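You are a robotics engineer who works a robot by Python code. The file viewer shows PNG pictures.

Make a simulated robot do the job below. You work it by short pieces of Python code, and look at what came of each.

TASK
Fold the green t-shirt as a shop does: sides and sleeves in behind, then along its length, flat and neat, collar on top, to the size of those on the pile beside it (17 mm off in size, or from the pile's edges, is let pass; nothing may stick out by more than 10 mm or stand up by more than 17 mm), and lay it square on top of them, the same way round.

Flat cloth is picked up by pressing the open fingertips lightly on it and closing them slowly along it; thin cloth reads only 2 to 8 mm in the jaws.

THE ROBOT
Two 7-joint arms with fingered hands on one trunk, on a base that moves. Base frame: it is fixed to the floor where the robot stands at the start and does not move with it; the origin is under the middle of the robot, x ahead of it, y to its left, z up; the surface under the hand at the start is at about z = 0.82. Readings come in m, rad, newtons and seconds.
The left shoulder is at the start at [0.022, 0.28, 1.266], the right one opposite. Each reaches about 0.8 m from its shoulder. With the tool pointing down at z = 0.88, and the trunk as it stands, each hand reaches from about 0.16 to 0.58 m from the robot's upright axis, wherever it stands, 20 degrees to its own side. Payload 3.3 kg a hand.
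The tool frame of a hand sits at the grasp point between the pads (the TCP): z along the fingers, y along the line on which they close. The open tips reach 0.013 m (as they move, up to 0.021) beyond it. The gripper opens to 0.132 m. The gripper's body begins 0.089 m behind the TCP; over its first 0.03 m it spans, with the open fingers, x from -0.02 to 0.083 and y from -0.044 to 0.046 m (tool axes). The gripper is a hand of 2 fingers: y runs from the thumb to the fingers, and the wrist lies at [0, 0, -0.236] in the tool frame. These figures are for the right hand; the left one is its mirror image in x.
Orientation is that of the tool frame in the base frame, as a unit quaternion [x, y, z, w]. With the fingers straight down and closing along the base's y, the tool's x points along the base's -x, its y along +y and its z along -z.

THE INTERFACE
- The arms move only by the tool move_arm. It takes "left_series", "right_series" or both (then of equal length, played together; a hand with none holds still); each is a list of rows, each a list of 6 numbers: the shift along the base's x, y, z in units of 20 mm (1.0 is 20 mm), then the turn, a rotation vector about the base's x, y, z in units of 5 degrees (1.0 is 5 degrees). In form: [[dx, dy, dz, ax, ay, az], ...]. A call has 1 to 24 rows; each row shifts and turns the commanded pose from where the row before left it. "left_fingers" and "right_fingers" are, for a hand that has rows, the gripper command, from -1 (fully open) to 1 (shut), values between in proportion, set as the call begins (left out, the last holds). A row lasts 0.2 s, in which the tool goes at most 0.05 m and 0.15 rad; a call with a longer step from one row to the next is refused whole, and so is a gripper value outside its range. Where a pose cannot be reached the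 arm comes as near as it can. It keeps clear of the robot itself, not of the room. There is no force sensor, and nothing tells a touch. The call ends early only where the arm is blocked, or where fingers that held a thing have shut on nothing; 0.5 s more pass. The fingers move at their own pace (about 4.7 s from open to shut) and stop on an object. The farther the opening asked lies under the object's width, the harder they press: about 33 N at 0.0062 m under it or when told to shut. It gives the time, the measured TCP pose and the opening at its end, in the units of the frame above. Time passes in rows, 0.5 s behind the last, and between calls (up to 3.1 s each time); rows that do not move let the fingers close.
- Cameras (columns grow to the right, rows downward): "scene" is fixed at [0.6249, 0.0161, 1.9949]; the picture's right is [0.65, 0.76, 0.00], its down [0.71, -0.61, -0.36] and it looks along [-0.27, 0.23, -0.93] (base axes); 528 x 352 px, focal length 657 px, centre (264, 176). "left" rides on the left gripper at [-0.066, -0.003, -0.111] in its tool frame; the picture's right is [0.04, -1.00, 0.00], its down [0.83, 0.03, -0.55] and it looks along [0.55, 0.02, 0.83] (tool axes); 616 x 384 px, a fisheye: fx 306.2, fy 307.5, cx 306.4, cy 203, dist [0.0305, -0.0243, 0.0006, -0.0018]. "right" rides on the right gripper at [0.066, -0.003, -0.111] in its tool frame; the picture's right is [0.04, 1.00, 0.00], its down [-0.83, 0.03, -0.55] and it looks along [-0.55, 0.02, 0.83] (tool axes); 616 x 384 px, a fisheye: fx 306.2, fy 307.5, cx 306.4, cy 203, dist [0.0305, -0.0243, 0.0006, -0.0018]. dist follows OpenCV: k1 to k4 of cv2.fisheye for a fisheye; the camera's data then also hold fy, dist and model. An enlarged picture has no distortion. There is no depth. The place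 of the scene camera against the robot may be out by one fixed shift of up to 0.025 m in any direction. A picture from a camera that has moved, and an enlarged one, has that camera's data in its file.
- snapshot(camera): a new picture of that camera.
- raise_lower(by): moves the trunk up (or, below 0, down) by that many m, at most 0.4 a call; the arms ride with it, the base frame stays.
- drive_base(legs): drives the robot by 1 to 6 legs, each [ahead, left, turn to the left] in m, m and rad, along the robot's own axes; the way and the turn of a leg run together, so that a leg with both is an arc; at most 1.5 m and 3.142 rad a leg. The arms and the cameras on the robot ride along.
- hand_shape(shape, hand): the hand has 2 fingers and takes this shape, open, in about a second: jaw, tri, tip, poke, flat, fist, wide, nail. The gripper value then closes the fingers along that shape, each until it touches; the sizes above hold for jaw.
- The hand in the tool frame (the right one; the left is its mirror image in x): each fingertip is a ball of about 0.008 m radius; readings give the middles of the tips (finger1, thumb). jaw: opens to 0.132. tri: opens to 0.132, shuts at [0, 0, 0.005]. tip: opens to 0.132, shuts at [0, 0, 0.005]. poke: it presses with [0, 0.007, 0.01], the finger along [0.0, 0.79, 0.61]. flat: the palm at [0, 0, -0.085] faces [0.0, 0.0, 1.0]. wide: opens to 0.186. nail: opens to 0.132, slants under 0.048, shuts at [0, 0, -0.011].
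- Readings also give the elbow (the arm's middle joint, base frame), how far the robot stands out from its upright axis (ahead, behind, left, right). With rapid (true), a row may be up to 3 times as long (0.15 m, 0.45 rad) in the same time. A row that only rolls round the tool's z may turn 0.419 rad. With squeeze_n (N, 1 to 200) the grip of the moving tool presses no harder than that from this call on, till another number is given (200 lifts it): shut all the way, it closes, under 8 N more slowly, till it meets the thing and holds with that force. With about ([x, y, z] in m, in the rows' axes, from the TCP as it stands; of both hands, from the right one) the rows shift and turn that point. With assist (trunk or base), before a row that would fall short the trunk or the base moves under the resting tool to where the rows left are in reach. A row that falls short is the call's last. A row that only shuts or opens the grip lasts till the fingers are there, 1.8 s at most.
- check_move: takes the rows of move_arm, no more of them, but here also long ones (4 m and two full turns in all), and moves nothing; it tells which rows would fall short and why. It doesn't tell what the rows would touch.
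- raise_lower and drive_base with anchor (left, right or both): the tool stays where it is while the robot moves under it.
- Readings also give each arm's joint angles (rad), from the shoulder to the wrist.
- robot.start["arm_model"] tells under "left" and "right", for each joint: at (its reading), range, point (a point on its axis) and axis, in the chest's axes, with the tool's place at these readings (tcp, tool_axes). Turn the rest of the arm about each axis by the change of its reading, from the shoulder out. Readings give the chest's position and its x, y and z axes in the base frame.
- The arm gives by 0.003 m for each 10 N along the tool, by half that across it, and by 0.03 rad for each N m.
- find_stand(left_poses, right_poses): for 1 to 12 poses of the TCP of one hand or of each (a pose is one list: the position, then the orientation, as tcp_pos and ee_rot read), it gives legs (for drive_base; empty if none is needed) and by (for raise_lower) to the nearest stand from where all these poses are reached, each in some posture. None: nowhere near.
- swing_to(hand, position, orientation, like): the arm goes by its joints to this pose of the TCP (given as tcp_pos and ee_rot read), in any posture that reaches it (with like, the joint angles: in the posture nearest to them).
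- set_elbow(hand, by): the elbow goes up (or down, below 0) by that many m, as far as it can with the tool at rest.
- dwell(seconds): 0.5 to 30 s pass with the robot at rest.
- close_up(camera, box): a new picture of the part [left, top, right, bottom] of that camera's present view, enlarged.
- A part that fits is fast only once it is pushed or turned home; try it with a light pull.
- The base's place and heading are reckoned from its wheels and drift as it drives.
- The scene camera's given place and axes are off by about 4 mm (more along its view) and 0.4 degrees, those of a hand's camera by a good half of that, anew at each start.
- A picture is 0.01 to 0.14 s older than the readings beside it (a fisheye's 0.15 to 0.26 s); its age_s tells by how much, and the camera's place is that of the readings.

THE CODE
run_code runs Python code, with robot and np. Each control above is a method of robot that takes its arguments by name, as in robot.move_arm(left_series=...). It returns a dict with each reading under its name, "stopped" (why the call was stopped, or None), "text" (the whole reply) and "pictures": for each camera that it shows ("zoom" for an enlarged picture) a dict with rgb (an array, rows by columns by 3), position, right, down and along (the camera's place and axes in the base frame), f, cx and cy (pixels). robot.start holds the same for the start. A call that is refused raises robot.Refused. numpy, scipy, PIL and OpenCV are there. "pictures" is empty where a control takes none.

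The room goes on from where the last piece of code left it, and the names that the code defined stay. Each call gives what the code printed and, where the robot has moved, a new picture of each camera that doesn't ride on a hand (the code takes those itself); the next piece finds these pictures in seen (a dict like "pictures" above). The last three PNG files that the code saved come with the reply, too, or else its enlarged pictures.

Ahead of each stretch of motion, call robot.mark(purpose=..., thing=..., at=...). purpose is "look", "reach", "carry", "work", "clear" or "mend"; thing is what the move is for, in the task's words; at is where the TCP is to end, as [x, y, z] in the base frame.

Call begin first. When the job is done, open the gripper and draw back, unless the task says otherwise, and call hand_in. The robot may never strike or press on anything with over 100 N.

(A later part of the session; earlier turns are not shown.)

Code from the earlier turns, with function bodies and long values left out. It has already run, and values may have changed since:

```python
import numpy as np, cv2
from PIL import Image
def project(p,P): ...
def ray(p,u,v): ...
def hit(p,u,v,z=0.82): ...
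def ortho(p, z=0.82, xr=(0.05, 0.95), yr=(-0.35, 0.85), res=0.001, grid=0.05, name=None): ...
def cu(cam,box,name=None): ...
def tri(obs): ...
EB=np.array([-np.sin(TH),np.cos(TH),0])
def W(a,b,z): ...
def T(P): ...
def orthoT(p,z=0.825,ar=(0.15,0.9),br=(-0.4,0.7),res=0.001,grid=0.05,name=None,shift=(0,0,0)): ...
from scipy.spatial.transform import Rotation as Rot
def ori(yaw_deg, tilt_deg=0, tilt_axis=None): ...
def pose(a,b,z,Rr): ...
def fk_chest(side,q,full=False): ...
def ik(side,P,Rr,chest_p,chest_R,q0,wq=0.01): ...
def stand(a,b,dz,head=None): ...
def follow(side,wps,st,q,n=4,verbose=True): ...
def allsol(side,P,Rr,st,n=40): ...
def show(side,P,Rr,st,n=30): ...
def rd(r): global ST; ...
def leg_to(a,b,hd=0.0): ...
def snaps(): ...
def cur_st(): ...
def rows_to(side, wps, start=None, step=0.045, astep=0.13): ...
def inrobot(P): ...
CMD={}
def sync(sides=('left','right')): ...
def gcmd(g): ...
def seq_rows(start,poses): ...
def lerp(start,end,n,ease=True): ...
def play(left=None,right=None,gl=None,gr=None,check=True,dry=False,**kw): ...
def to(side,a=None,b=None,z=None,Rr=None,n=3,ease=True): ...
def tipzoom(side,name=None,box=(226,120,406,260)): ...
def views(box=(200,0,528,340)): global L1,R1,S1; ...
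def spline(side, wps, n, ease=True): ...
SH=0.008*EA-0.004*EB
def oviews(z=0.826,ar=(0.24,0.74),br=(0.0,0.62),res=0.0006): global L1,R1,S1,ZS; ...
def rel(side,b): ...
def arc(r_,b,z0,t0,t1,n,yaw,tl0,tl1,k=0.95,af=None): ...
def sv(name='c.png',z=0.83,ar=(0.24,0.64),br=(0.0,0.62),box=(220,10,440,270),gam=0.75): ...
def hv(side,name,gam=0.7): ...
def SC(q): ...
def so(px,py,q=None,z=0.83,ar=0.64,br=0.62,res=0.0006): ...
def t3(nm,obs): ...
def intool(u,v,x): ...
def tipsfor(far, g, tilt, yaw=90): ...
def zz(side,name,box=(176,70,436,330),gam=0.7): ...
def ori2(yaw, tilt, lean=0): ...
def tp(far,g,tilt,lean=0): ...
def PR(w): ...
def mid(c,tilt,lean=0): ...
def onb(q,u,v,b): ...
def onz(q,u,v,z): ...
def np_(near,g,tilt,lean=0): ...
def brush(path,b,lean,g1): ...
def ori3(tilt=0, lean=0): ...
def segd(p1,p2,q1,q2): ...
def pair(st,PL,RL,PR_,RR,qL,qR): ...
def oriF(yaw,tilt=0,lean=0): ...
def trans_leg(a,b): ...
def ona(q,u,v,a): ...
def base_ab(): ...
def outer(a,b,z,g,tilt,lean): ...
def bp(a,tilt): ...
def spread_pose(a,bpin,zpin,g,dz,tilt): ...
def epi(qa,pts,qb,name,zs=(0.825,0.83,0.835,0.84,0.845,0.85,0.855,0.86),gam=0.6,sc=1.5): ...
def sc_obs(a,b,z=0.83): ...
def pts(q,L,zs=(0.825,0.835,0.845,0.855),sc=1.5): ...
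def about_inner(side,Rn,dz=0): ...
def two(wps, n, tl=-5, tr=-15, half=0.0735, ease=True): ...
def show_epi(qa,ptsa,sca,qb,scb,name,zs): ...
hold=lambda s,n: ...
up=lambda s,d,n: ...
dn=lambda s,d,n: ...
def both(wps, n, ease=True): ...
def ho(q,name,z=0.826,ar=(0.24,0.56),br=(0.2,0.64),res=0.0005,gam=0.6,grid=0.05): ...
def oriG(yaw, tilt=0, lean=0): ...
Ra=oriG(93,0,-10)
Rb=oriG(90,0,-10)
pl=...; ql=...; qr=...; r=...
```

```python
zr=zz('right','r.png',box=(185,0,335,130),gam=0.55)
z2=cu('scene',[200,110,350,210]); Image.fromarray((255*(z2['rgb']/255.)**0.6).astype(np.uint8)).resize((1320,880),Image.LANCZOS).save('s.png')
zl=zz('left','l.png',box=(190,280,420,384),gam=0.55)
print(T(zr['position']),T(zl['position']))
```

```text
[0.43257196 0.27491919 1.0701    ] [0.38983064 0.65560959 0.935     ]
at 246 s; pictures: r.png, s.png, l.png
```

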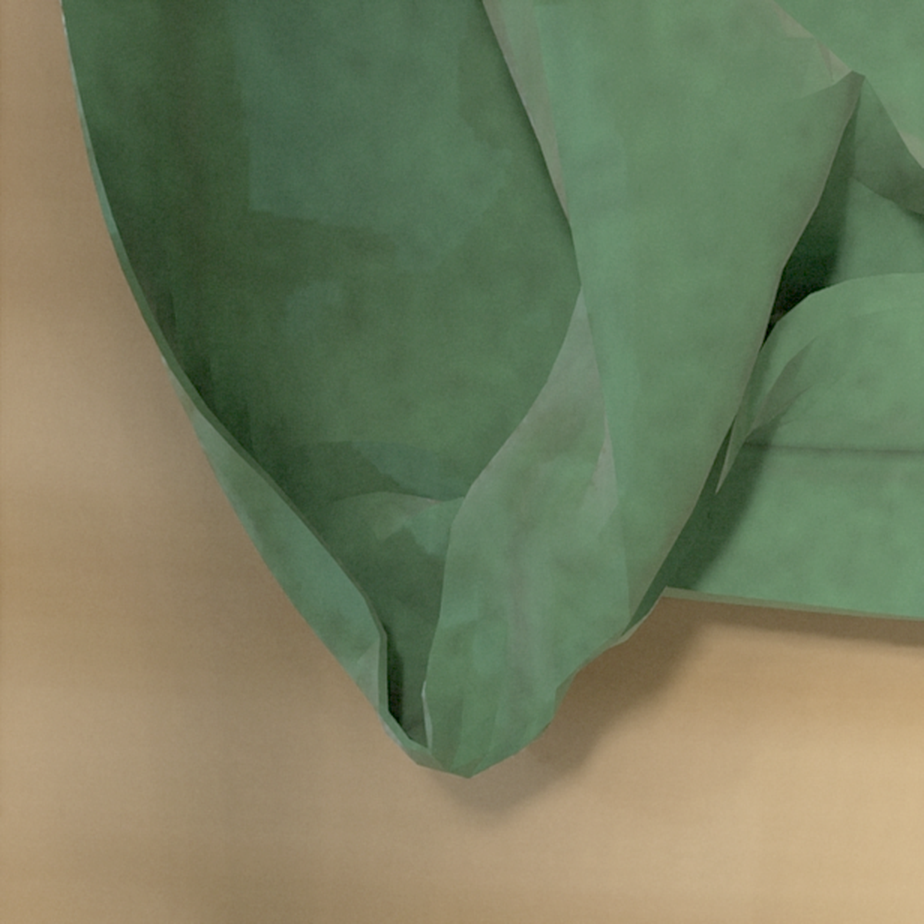

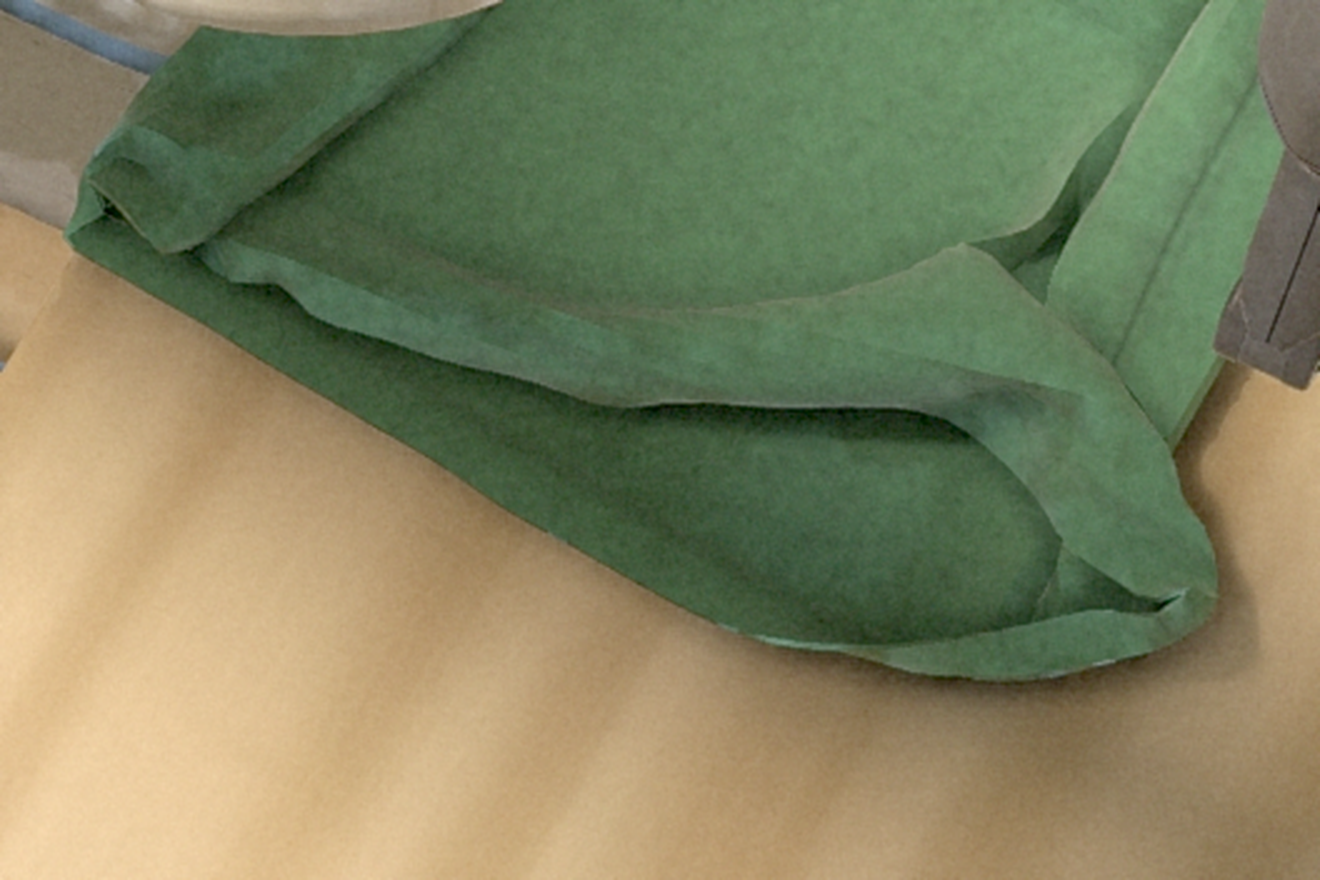

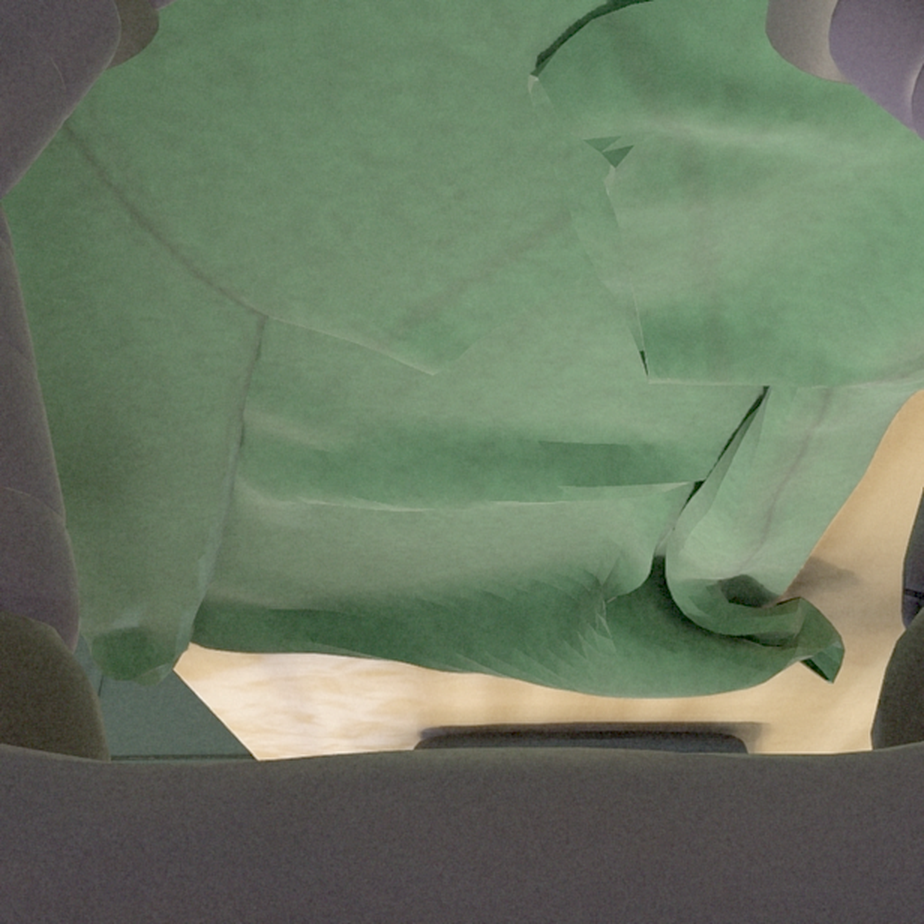

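```python
def scq(q,db=0.0):
    s=dict(q); s['position']=np.asarray(q['position'])-np.asarray(SH)-db*EB; return s
S2=scq(z2)
t3('peak r-l',[(zr,428/1.5,748/1.5),(zl,835/1.5,682/1.5)])
t3('peak r-s',[(zr,428/1.5,748/1.5),(S2,1185/2.5,592/2.5)])
t3('rim front r-s',[(zr,385/1.5,635/1.5),(S2,1115/2.5,610/2.5)])
t3('pleat crest r-s',[(zr,860/1.5,75/1.5),(S2,963/2.5,243/2.5)])
t3('pleat crest r-l',[(zr,860/1.5,75/1.5),(zl,607/1.5,600/1.5)])
pts(S2,[('near corner',68,238),('near flap corner',165,252),('hem',400,440),('hem',750,632)],zs=(0.822,0.83,0.84),sc=2.5)
pts(zr,[('outer',470,778),('outer2',555,715),('outer3',665,590),('backrim',425,690),('backrim2',455,520),('front outer',300,610)],zs=(0.825,0.835,0.845,0.855))
pts(ql,[('near tip',390,45),('far tip',918,115),('near shoulder',191,210),('far shoulder',1088,350),('near armpit',497,603),('near cuff low',597,635),('near edge',268,450)],zs=(0.815,0.822,0.83),sc=2)
t3('cuff top',[(ql,652/2,475/2),(qr,1160/2,86/2)])
t3('cuff low',[(zl,648/1.5,378/1.5),(qr,1016/2,70/2)])
t3('far armpit',[(zl,766/1.5,386/1.5),(qr,1012/2,152/2)])
t3('far shoulder',[(ql,1088/2,352/2),(qr,1157/2,298/2)])
pts(qr,[('far edge',600,150),('far edge',800,172),('far edge',980,218),('far edge',1090,290)],zs=(0.825,0.83),sc=2)
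```

```text
peak r-l [0.4969 0.2318 0.8494] [0.0039 0.0039]
peak r-s [0.4934 0.2318 0.8509] [0.0008 0.0008]
rim front r-s [0.481  0.225  0.8415] [0.001 0.001]
pleat crest r-s [0.4161 0.2853 0.8479] [0.0006 0.0006]
pleat crest r-l [0.4181 0.2859 0.8388] [0.0033 0.0033]
near corner [[0.235, 0.207], [0.238, 0.204], [0.24, 0.201]]
near flap corner [[0.256, 0.214], [0.258, 0.211], [0.261, 0.207]]
hem [[0.324, 0.198], [0.325, 0.195], [0.327, 0.191]]
hem [[0.412, 0.192], [0.413, 0.19], [0.414, 0.186]]
outer [[0.504, 0.233], [0.501, 0.234], [0.498, 0.236], [0.495, 0.238]]
outer2 [[0.494, 0.246], [0.491, 0.247], [0.489, 0.248], [0.486, 0.25]]
outer3 [[0.475, 0.263], [0.473, 0.263], [0.472, 0.264], [0.47, 0.264]]
backrim [[0.491, 0.226], [0.489, 0.228], [0.486, 0.23], [0.484, 0.232]]
backrim2 [[0.467, 0.232], [0.466, 0.234], [0.464, 0.236], [0.463, 0.238]]
front outer [[0.48, 0.209], [0.479, 0.211], [0.477, 0.214], [0.475, 0.217]]
near tip [[0.347, 0.638], [0.35, 0.639], [0.352, 0.64]]
far tip [[0.453, 0.622], [0.45, 0.624], [0.446, 0.626]]
near shoulder [[0.287, 0.61], [0.293, 0.613], [0.3, 0.616]]
far shoulder [[0.534, 0.558], [0.526, 0.564], [0.516, 0.57]]
near armpit [[0.334, 0.429], [0.338, 0.442], [0.341, 0.457]]
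near cuff low [[0.375, 0.397], [0.376, 0.412], [0.376, 0.43]]
near edge [[0.274, 0.525], [0.281, 0.533], [0.288, 0.542]]
cuff top [0.3951 0.5336 0.8341] [0.0013 0.0013]
cuff low [0.4185 0.4385 0.8369] [0.0029 0.0029]
far armpit [0.4481 0.4407 0.8404] [0.0027 0.0027]
far shoulder [0.5044 0.5761 0.8373] [0.0023 0.0023]
far edge [[0.476, 0.271], [0.475, 0.271]]
far edge [[0.478, 0.353], [0.477, 0.351]]
far edge [[0.486, 0.444], [0.484, 0.44]]
far edge [[0.51, 0.529], [0.509, 0.524]]
at 246 s; pictures: none, as the robot has not moved
```

```python
Rr=oriF(0,0,0)
robot.mark(purpose='mend',thing='green t-shirt (far hem corner)',at=W(0.4905,0.233,0.8425).tolist())
pr=spline('right',[(0.493,0.24,0.895,Rr),(0.4905,0.233,0.8425,Rr)],9)
r=play(right=pr)
if r:
    zz('right','r0.png',box=(220,100,400,250),gam=0.55)
    r=play(right=hold('right',7),gr=0.0)
    zr=zz('right','r.png',box=(220,100,400,250),gam=0.55)
```

```text
left abz [0.388  0.5704 0.8376] gap 0.0492 z-> [-0.   -0.18 -0.98] y-> [-1. -0.  0.] q [ 1.74  0.29 -2.09  1.96 -0.9  -0.06  0.04] elbow [0.37 0.8  1.24]
right abz [0.4894 0.2328 0.8422] gap 0.0312 z-> [ 0. -0. -1.] y-> [ 0.  1. -0.] q [ 1.75  0.39 -2.12  1.56 -1.08  0.14  1.18] elbow [0.37 0.09 1.24]
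base [0.0615 0.4632] head 0.56 chest [0.075 0.458 1.21 ] t 247.9
  right meas-cmd [-0.0011 -0.0002 -0.0003] tips [[0.4892, 0.2562, 0.8372], [0.4891, 0.209, 0.8388]] tool [[0.0003, 0.0234, 0.0049], [0.0003, -0.0238, 0.0035]]
left abz [0.3882 0.5704 0.8371] gap 0.0509 z-> [-0.   -0.18 -0.98] y-> [-1. -0.  0.] q [ 1.73  0.29 -2.09  1.96 -0.9  -0.06  0.04] elbow [0.37 0.8  1.24]
right abz [0.4898 0.2328 0.8424] gap 0.0 z-> [ 0. -0. -1.] y-> [ 0.  1. -0.] q [ 1.75  0.39 -2.12  1.56 -1.08  0.14  1.18] elbow [0.37 0.09 1.24]
base [0.0615 0.4632] head 0.56 chest [0.075 0.458 1.21 ] t 251.3
  right meas-cmd [-0.0007 -0.0002 -0.0001] tips [[0.4892, 0.2395, 0.8364], [0.4896, 0.2304, 0.8382]] tool [[0.0006, 0.0067, 0.006], [0.0002, -0.0024, 0.0042]]
at 252 s; pictures: scene, r0.png, r.png
```

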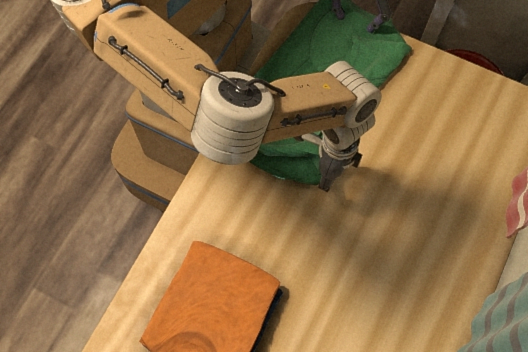

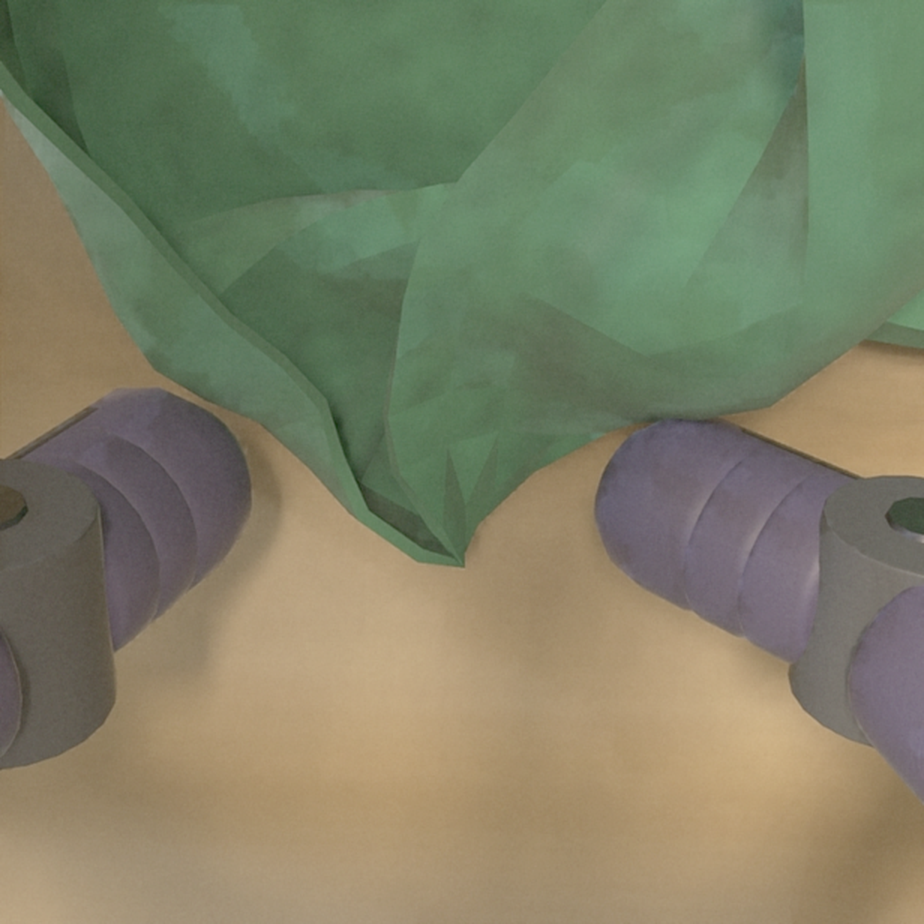

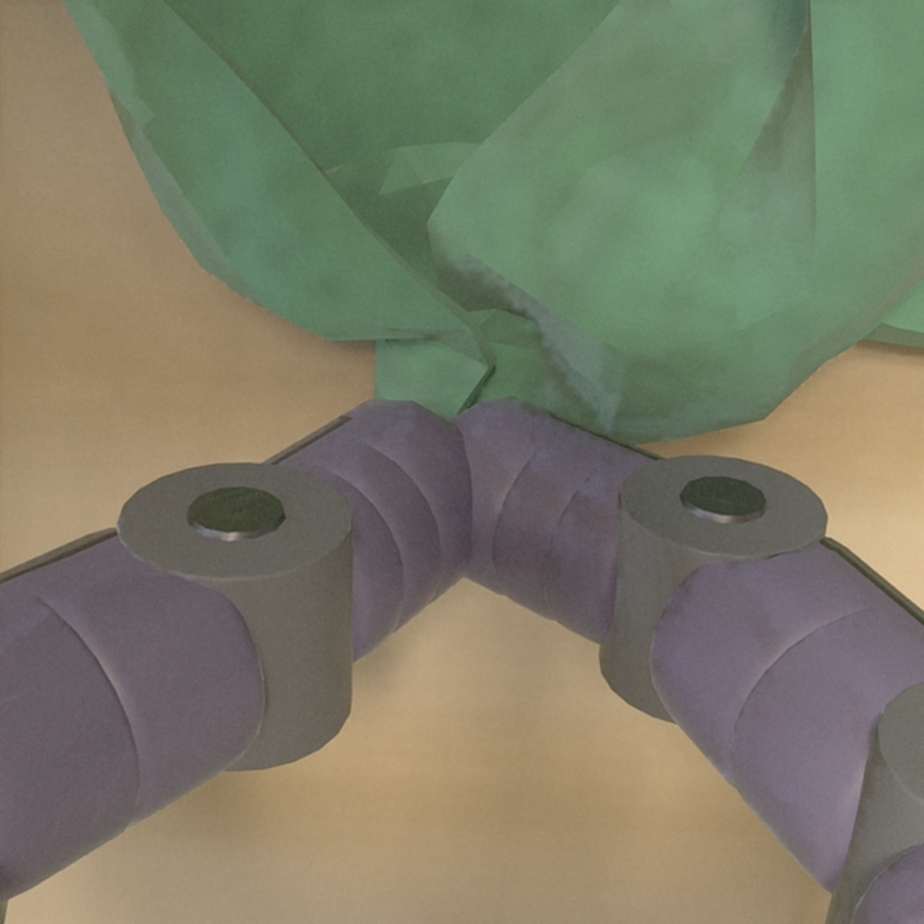

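```python
z2=cu('scene',[285,150,350,200]); Image.fromarray((255*(z2['rgb']/255.)**0.55).astype(np.uint8)).resize((1320,880),Image.LANCZOS).save('s.png')
zl=zz('left','l.png',box=(350,330,430,384),gam=0.5)
zr=zz('right','r.png',box=(280,135,340,195),gam=0.5)
```

```text
at 256 s; pictures: s.png, l.png, r.png
```

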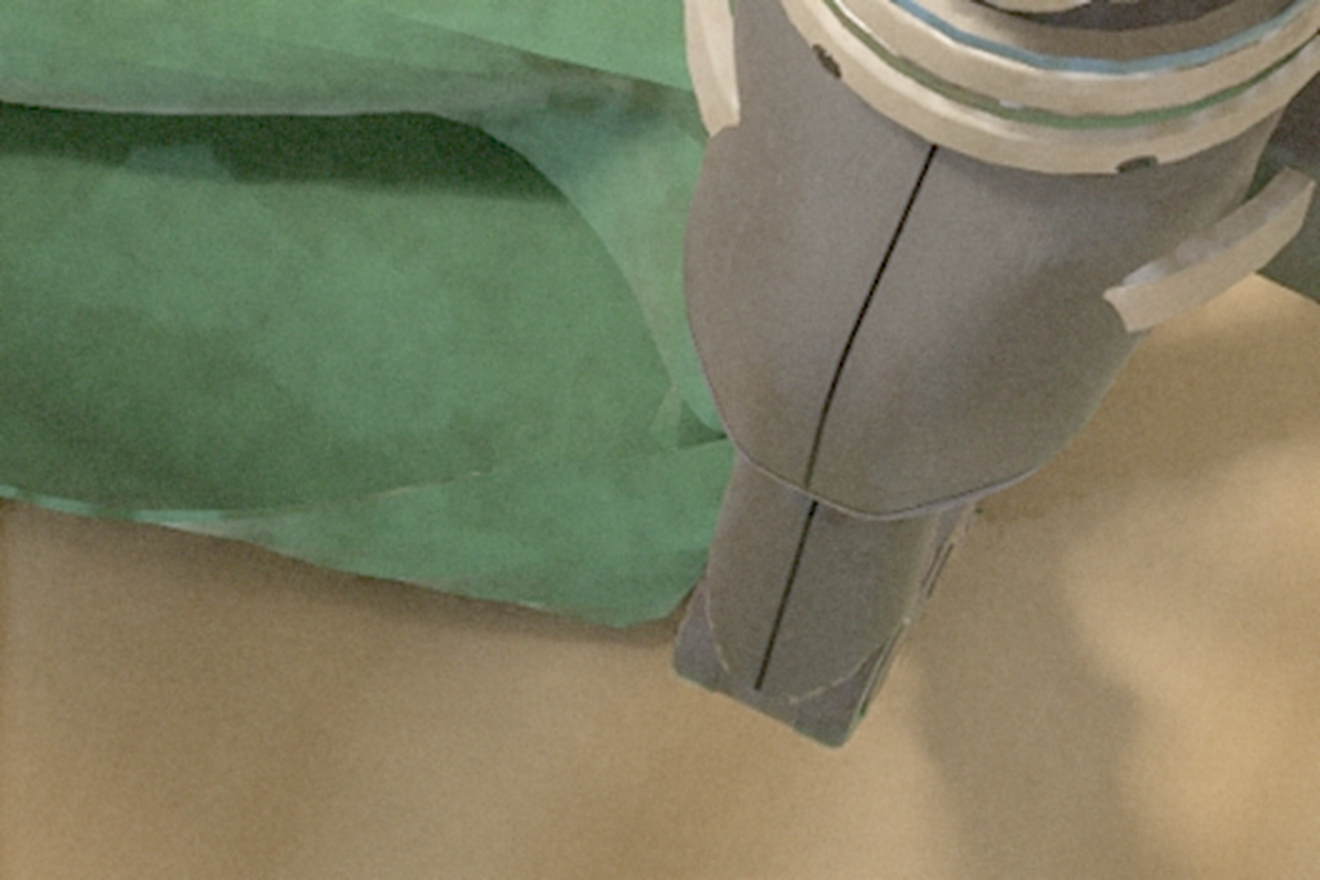

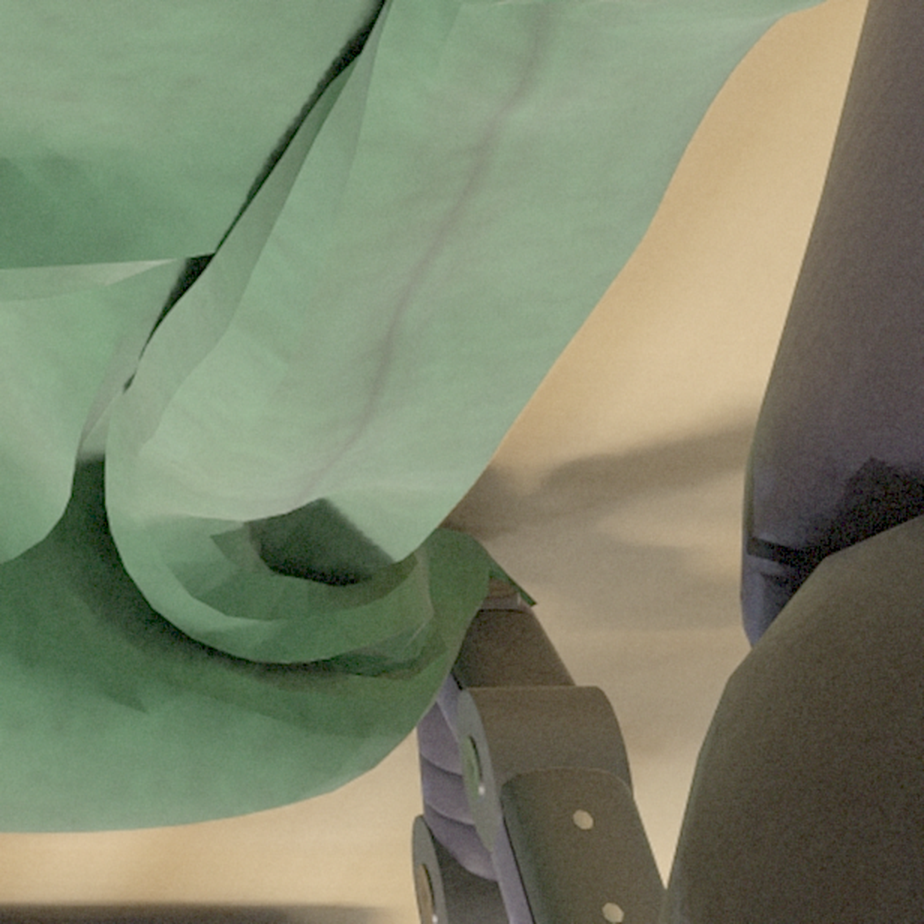

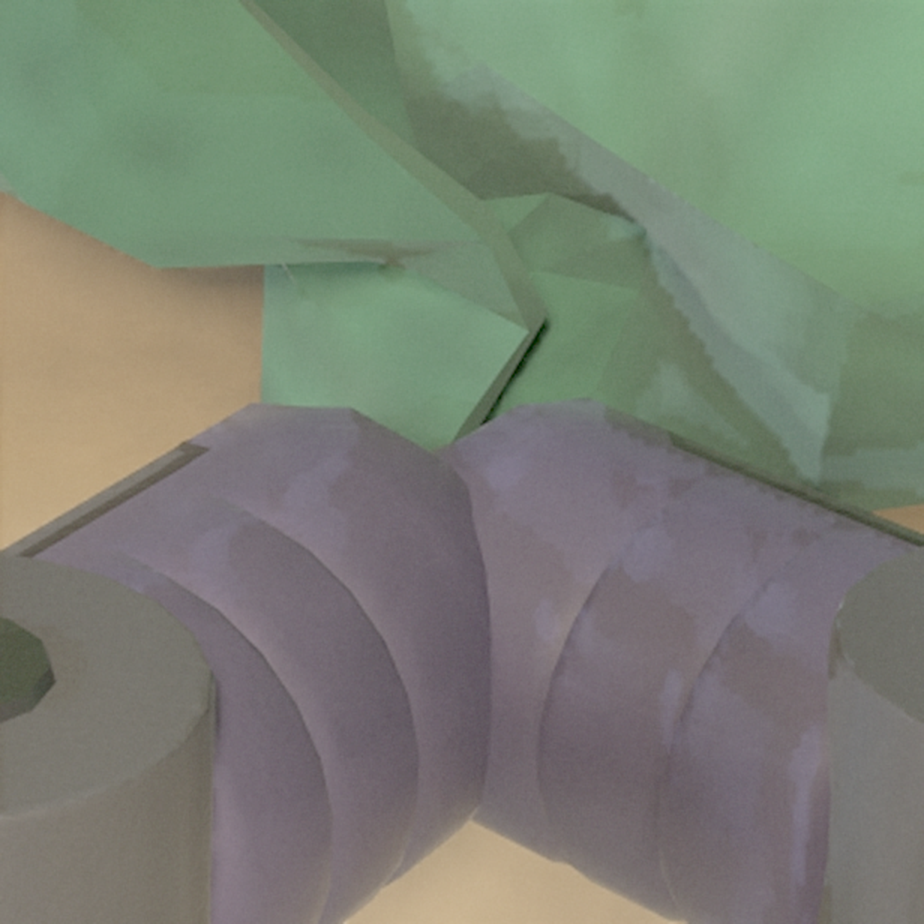

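```python
robot.mark(purpose='mend',thing='green t-shirt (draw the far hem corner out and swing the strip straight)',at=W(0.55,0.222,0.835).tolist())
pr=to('right',z=0.835,n=2)
P0=pr[-1]; keep=CMD['right']; CMD['right']=P0
pr=pr+spline('right',[(0.51,0.222,0.835,Rr),(0.55,0.222,0.835,oriF(5,0,0))],11); CMD['right']=keep
pl=hold('left',4)+spline('left',[(0.388,0.578,0.8353,oriG(97.5,0,-10))],9)
r=play(left=pl,right=pr)
ql=hv('left','l.png'); qr=hv('right','r.png'); qs=sv('c.png',z=0.83,ar=(0.22,0.60),br=(0.08,0.68))
```

```text
left abz [0.388  0.5777 0.8374] gap 0.0509 z-> [ 0.02 -0.18 -0.98] y-> [-0.99 -0.13  0.  ] q [ 1.73  0.32 -2.08  1.99 -0.91 -0.1   0.16] elbow [0.37 0.81 1.24]
right abz [0.55   0.2226 0.8371] gap 0.0 z-> [-0.  0. -1.] y-> [-0.09  1.    0.  ] q [ 1.7   0.26 -2.18  1.14 -1.06  0.33  0.85] elbow [0.38 0.13 1.22]
base [0.0615 0.4632] head 0.56 chest [0.074 0.459 1.21 ] t 259.4
  left meas-cmd [ 0.     -0.0003  0.0021] tips [[0.3549, 0.5725, 0.8329], [0.4217, 0.5815, 0.8337]] tool [[-0.0001, 0.0335, 0.0046], [0.0, -0.0339, 0.0037]]
  right meas-cmd [-0.      0.0006  0.0021] tips [[0.5494, 0.2281, 0.8305], [0.55, 0.2202, 0.8329]] tool [[0.0001, 0.0056, 0.0066], [0.0002, -0.0024, 0.0042]]
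at 260 s; pictures: scene, l.png, r.png, c.png
```

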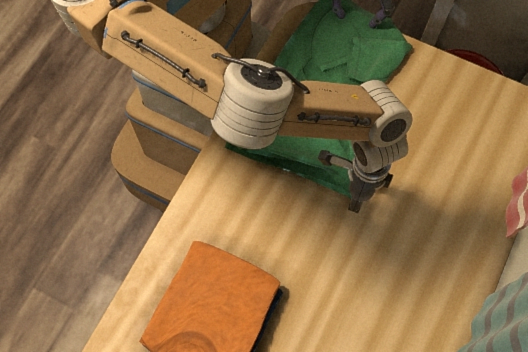

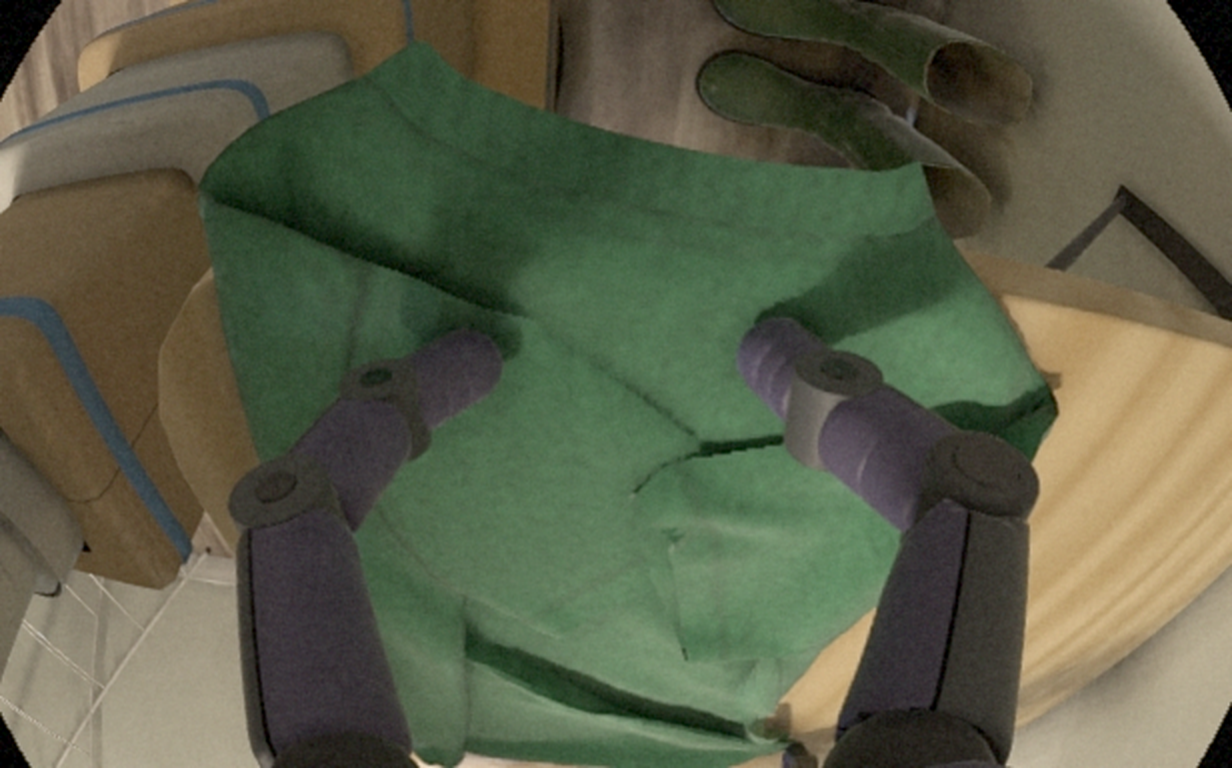

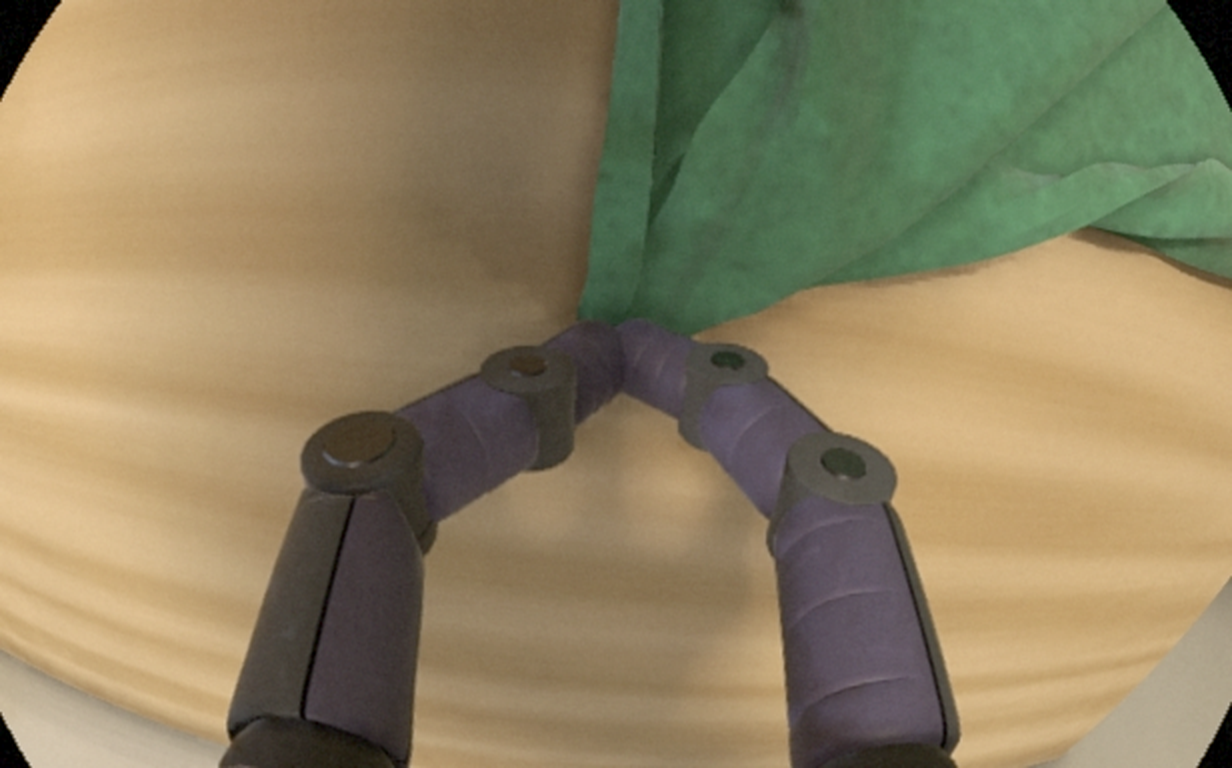

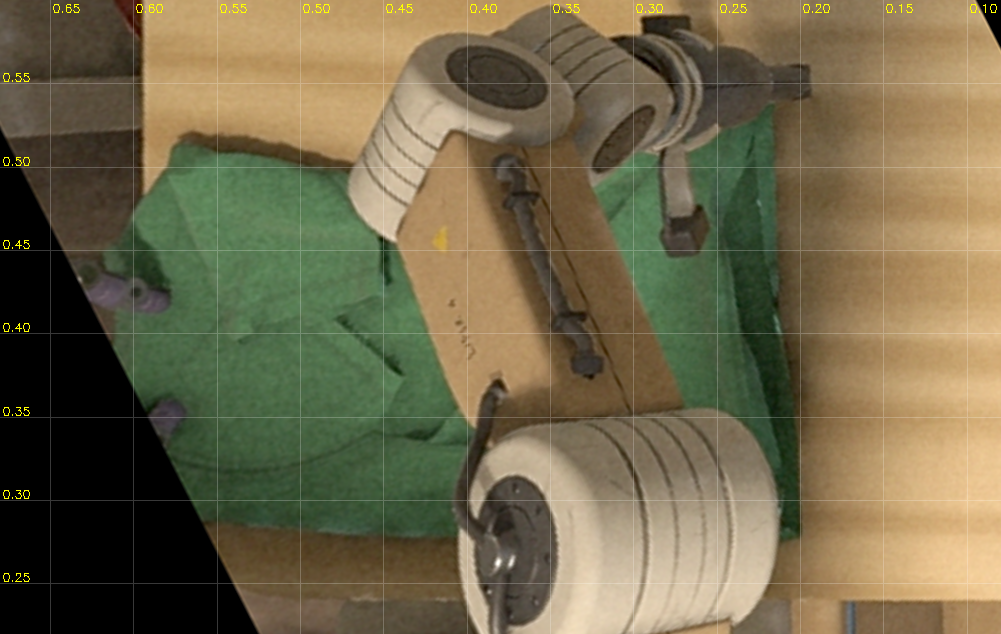

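```python
zr=zz('right','r.png',box=(230,0,430,200),gam=0.55)
z2=cu('scene',[220,120,370,220]); Image.fromarray((255*(z2['rgb']/255.)**0.55).astype(np.uint8)).resize((1320,880),Image.LANCZOS).save('s.png')
zl=zz('left','l.png',box=(190,270,420,384),gam=0.55)
```

```text
at 260 s; pictures: r.png, s.png, l.png
```

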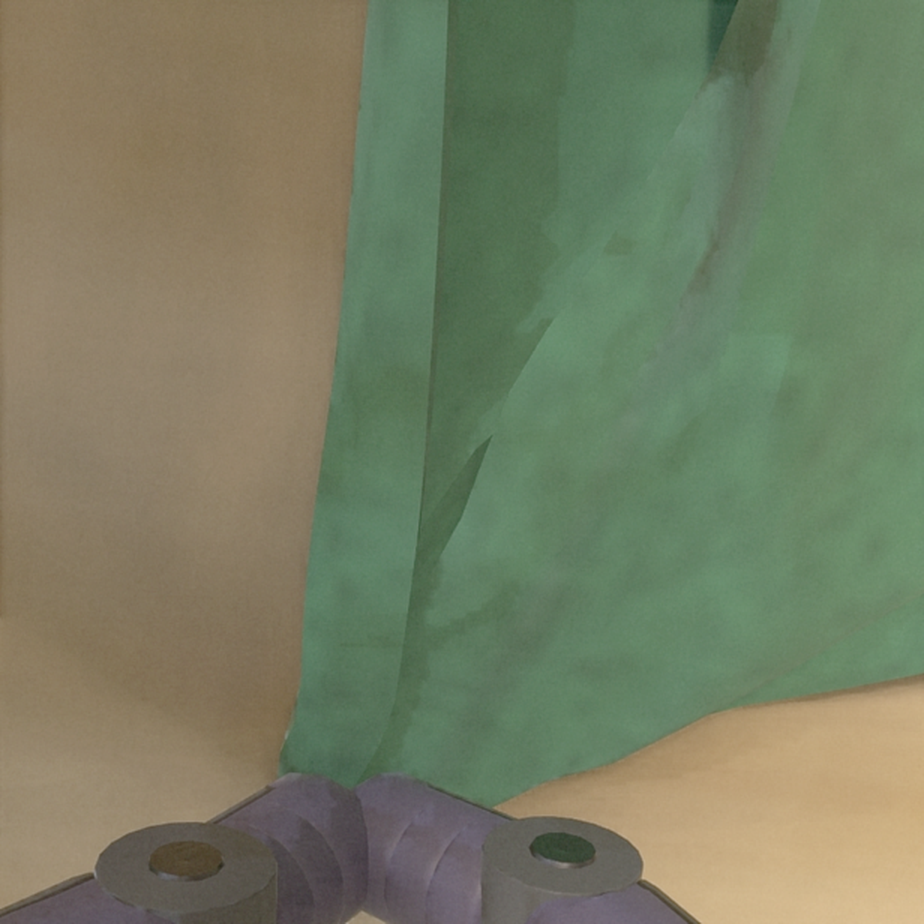

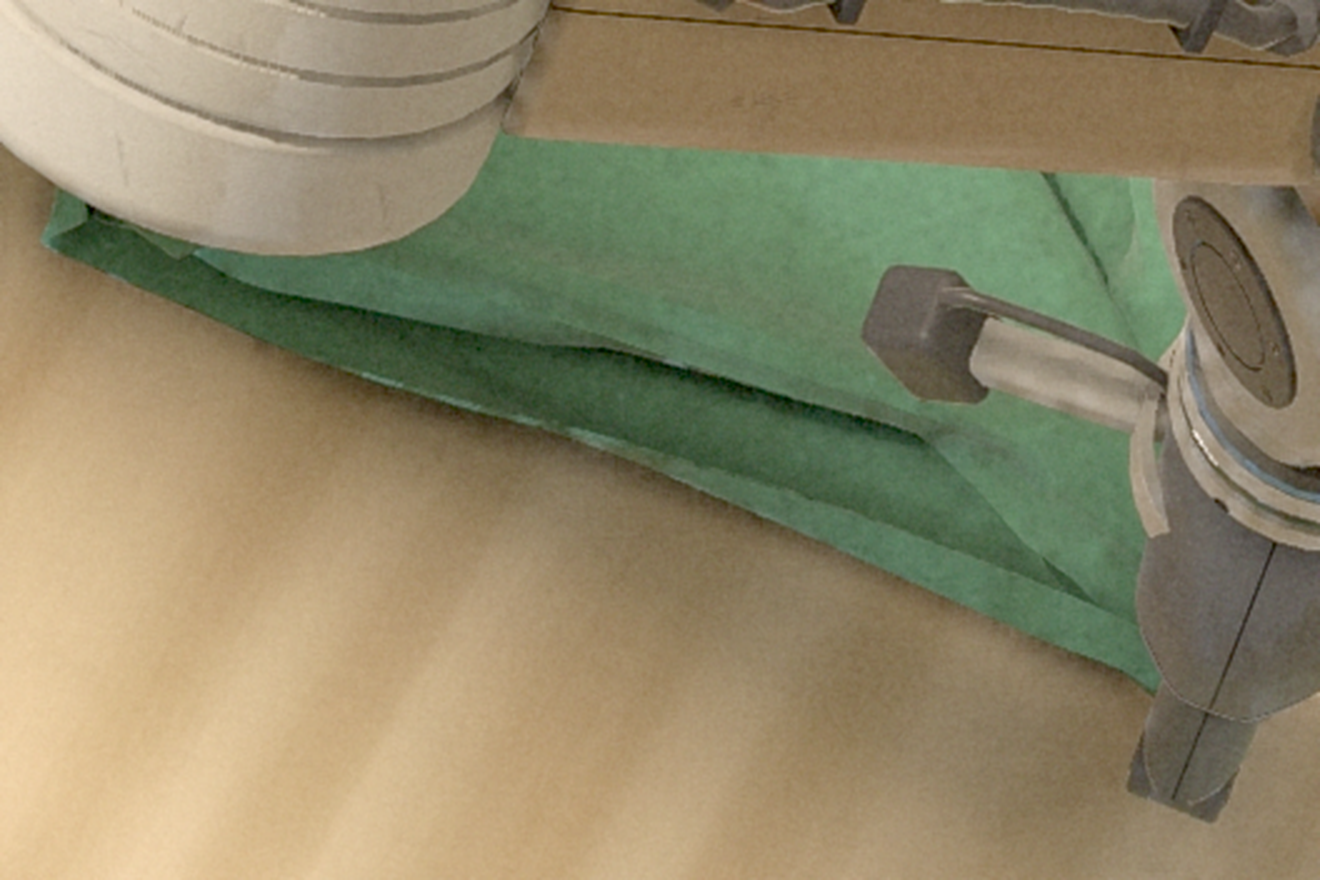

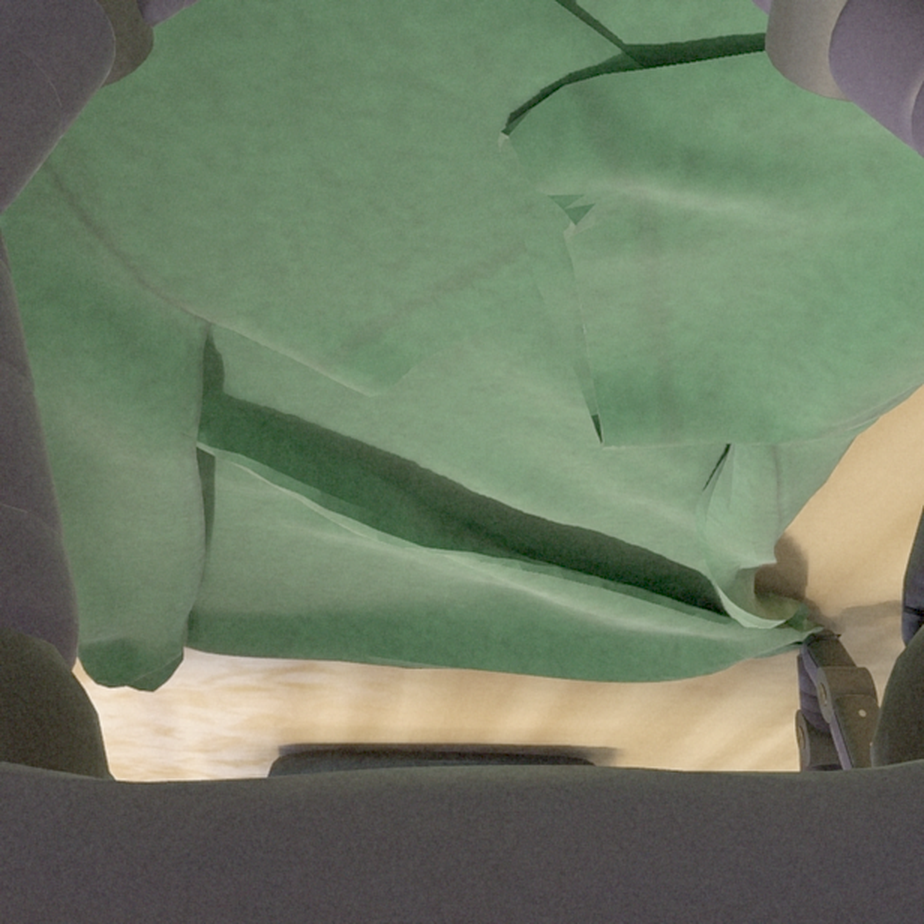

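```python
pr=spline('right',[(0.549,0.205,0.8358,oriF(5,0,0)),(0.546,0.188,0.8362,oriF(5,0,0))],7)
r=play(right=pr)
zr=zz('right','r0.png',box=(200,0,480,240),gam=0.55)
zl=zz('left','l.png',box=(190,270,420,384),gam=0.55)
```

```text
left abz [0.3876 0.5778 0.837 ] gap 0.0509 z-> [ 0.02 -0.18 -0.98] y-> [-0.99 -0.13  0.  ] q [ 1.73  0.32 -2.08  2.   -0.91 -0.1   0.17] elbow [0.37 0.81 1.23]
right abz [0.5463 0.1891 0.8373] gap 0.0 z-> [ 0.    0.01 -1.  ] y-> [-0.09  1.    0.01] q [ 1.71  0.36 -2.19  1.2  -1.05  0.3   0.81] elbow [0.37 0.1  1.23]
base [0.0615 0.4632] head 0.56 chest [0.074 0.458 1.21 ] t 261.3
  right meas-cmd [0.0003 0.0011 0.0011] tips [[0.5458, 0.1961, 0.8313], [0.5463, 0.1868, 0.8331]] tool [[-0.0001, 0.0069, 0.006], [0.0002, -0.0024, 0.0042]]
at 263 s; pictures: scene, r0.png, l.png
```

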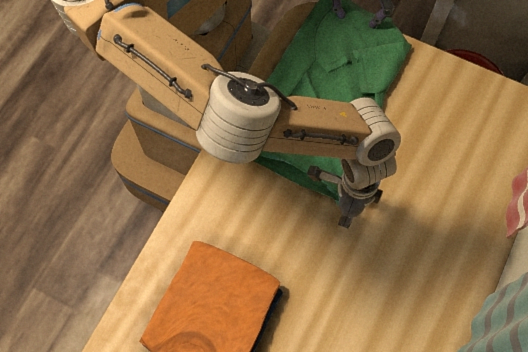

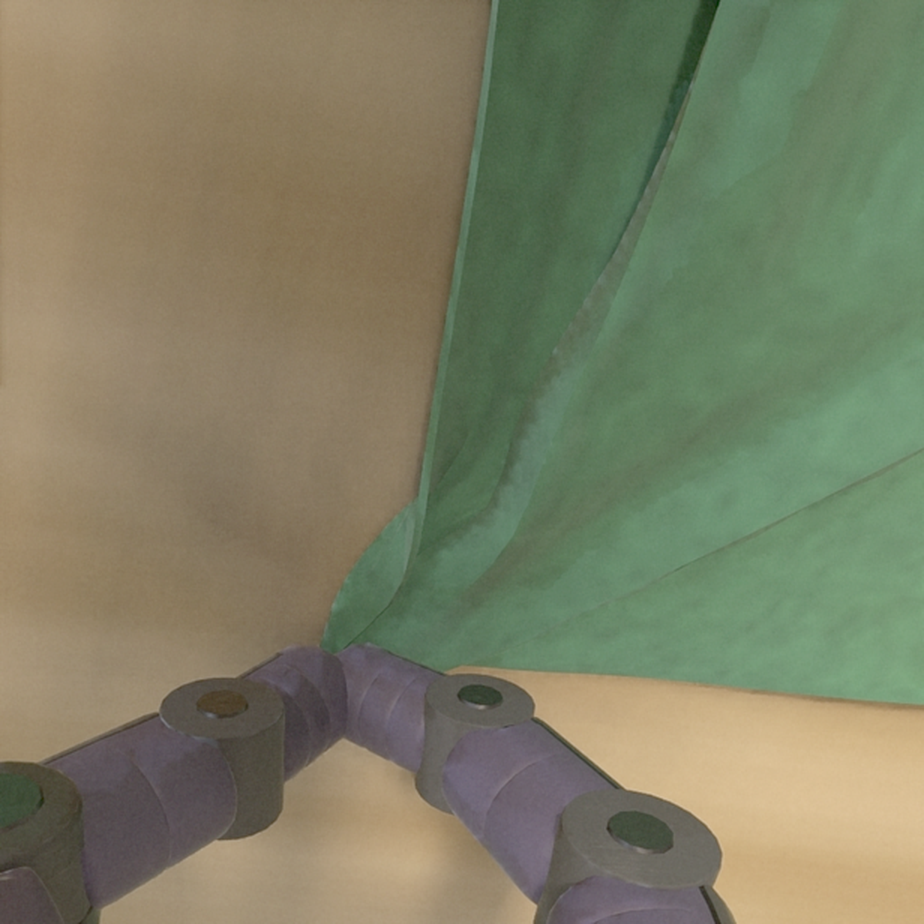

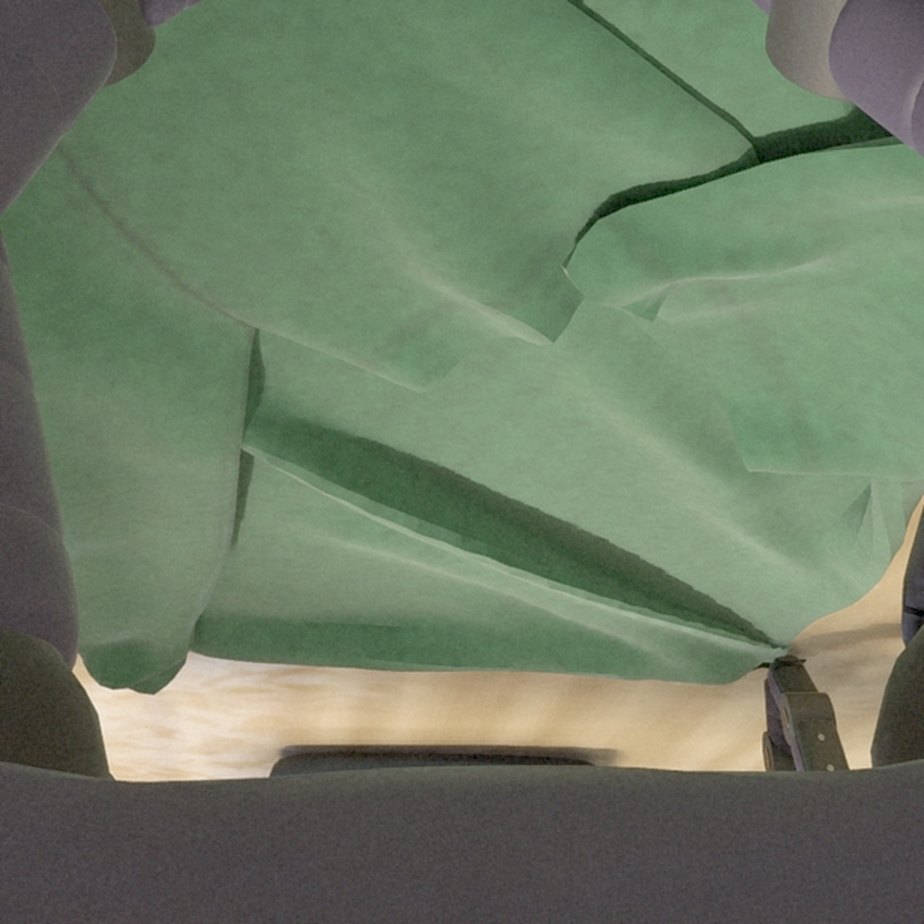

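```python
robot.mark(purpose='mend',thing='green t-shirt (smooth the back layer down to the hem)',at=W(0.42,0.23,0.90).tolist())
pr=spline('right',[(0.545,0.187,0.865,oriF(5,0,0)),(0.49,0.205,0.905,oriF(2,-3,0)),(0.42,0.23,0.905,oriF(0,-8,0))],9)
r=play(right=pr)
qr=hv('right','r.png'); qs=sv('c.png',z=0.83,ar=(0.22,0.60),br=(0.08,0.68)); zl=zz('left','l.png',box=(190,270,420,384),gam=0.55)
```

```text
left abz [0.3878 0.5777 0.8372] gap 0.0506 z-> [ 0.02 -0.18 -0.98] y-> [-0.99 -0.13  0.  ] q [ 1.73  0.32 -2.08  2.   -0.91 -0.1   0.16] elbow [0.37 0.81 1.23]
right abz [0.4195 0.2299 0.9051] gap 0.0 z-> [ 0.14  0.   -0.99] y-> [0. 1. 0.] q [ 1.9   0.57 -2.    2.17 -1.21 -0.07  1.56] elbow [0.34 0.04 1.28]
base [0.0615 0.4632] head 0.56 chest [0.074 0.458 1.21 ] t 265.7
  right meas-cmd [-0.0005 -0.0001  0.0001] tips [[0.4205, 0.2368, 0.8992], [0.4204, 0.223, 0.9006]] tool [[-0.0001, 0.0069, 0.006], [-0.0003, -0.0069, 0.0046]]
at 266 s; pictures: scene, r.png, c.png, l.png
```

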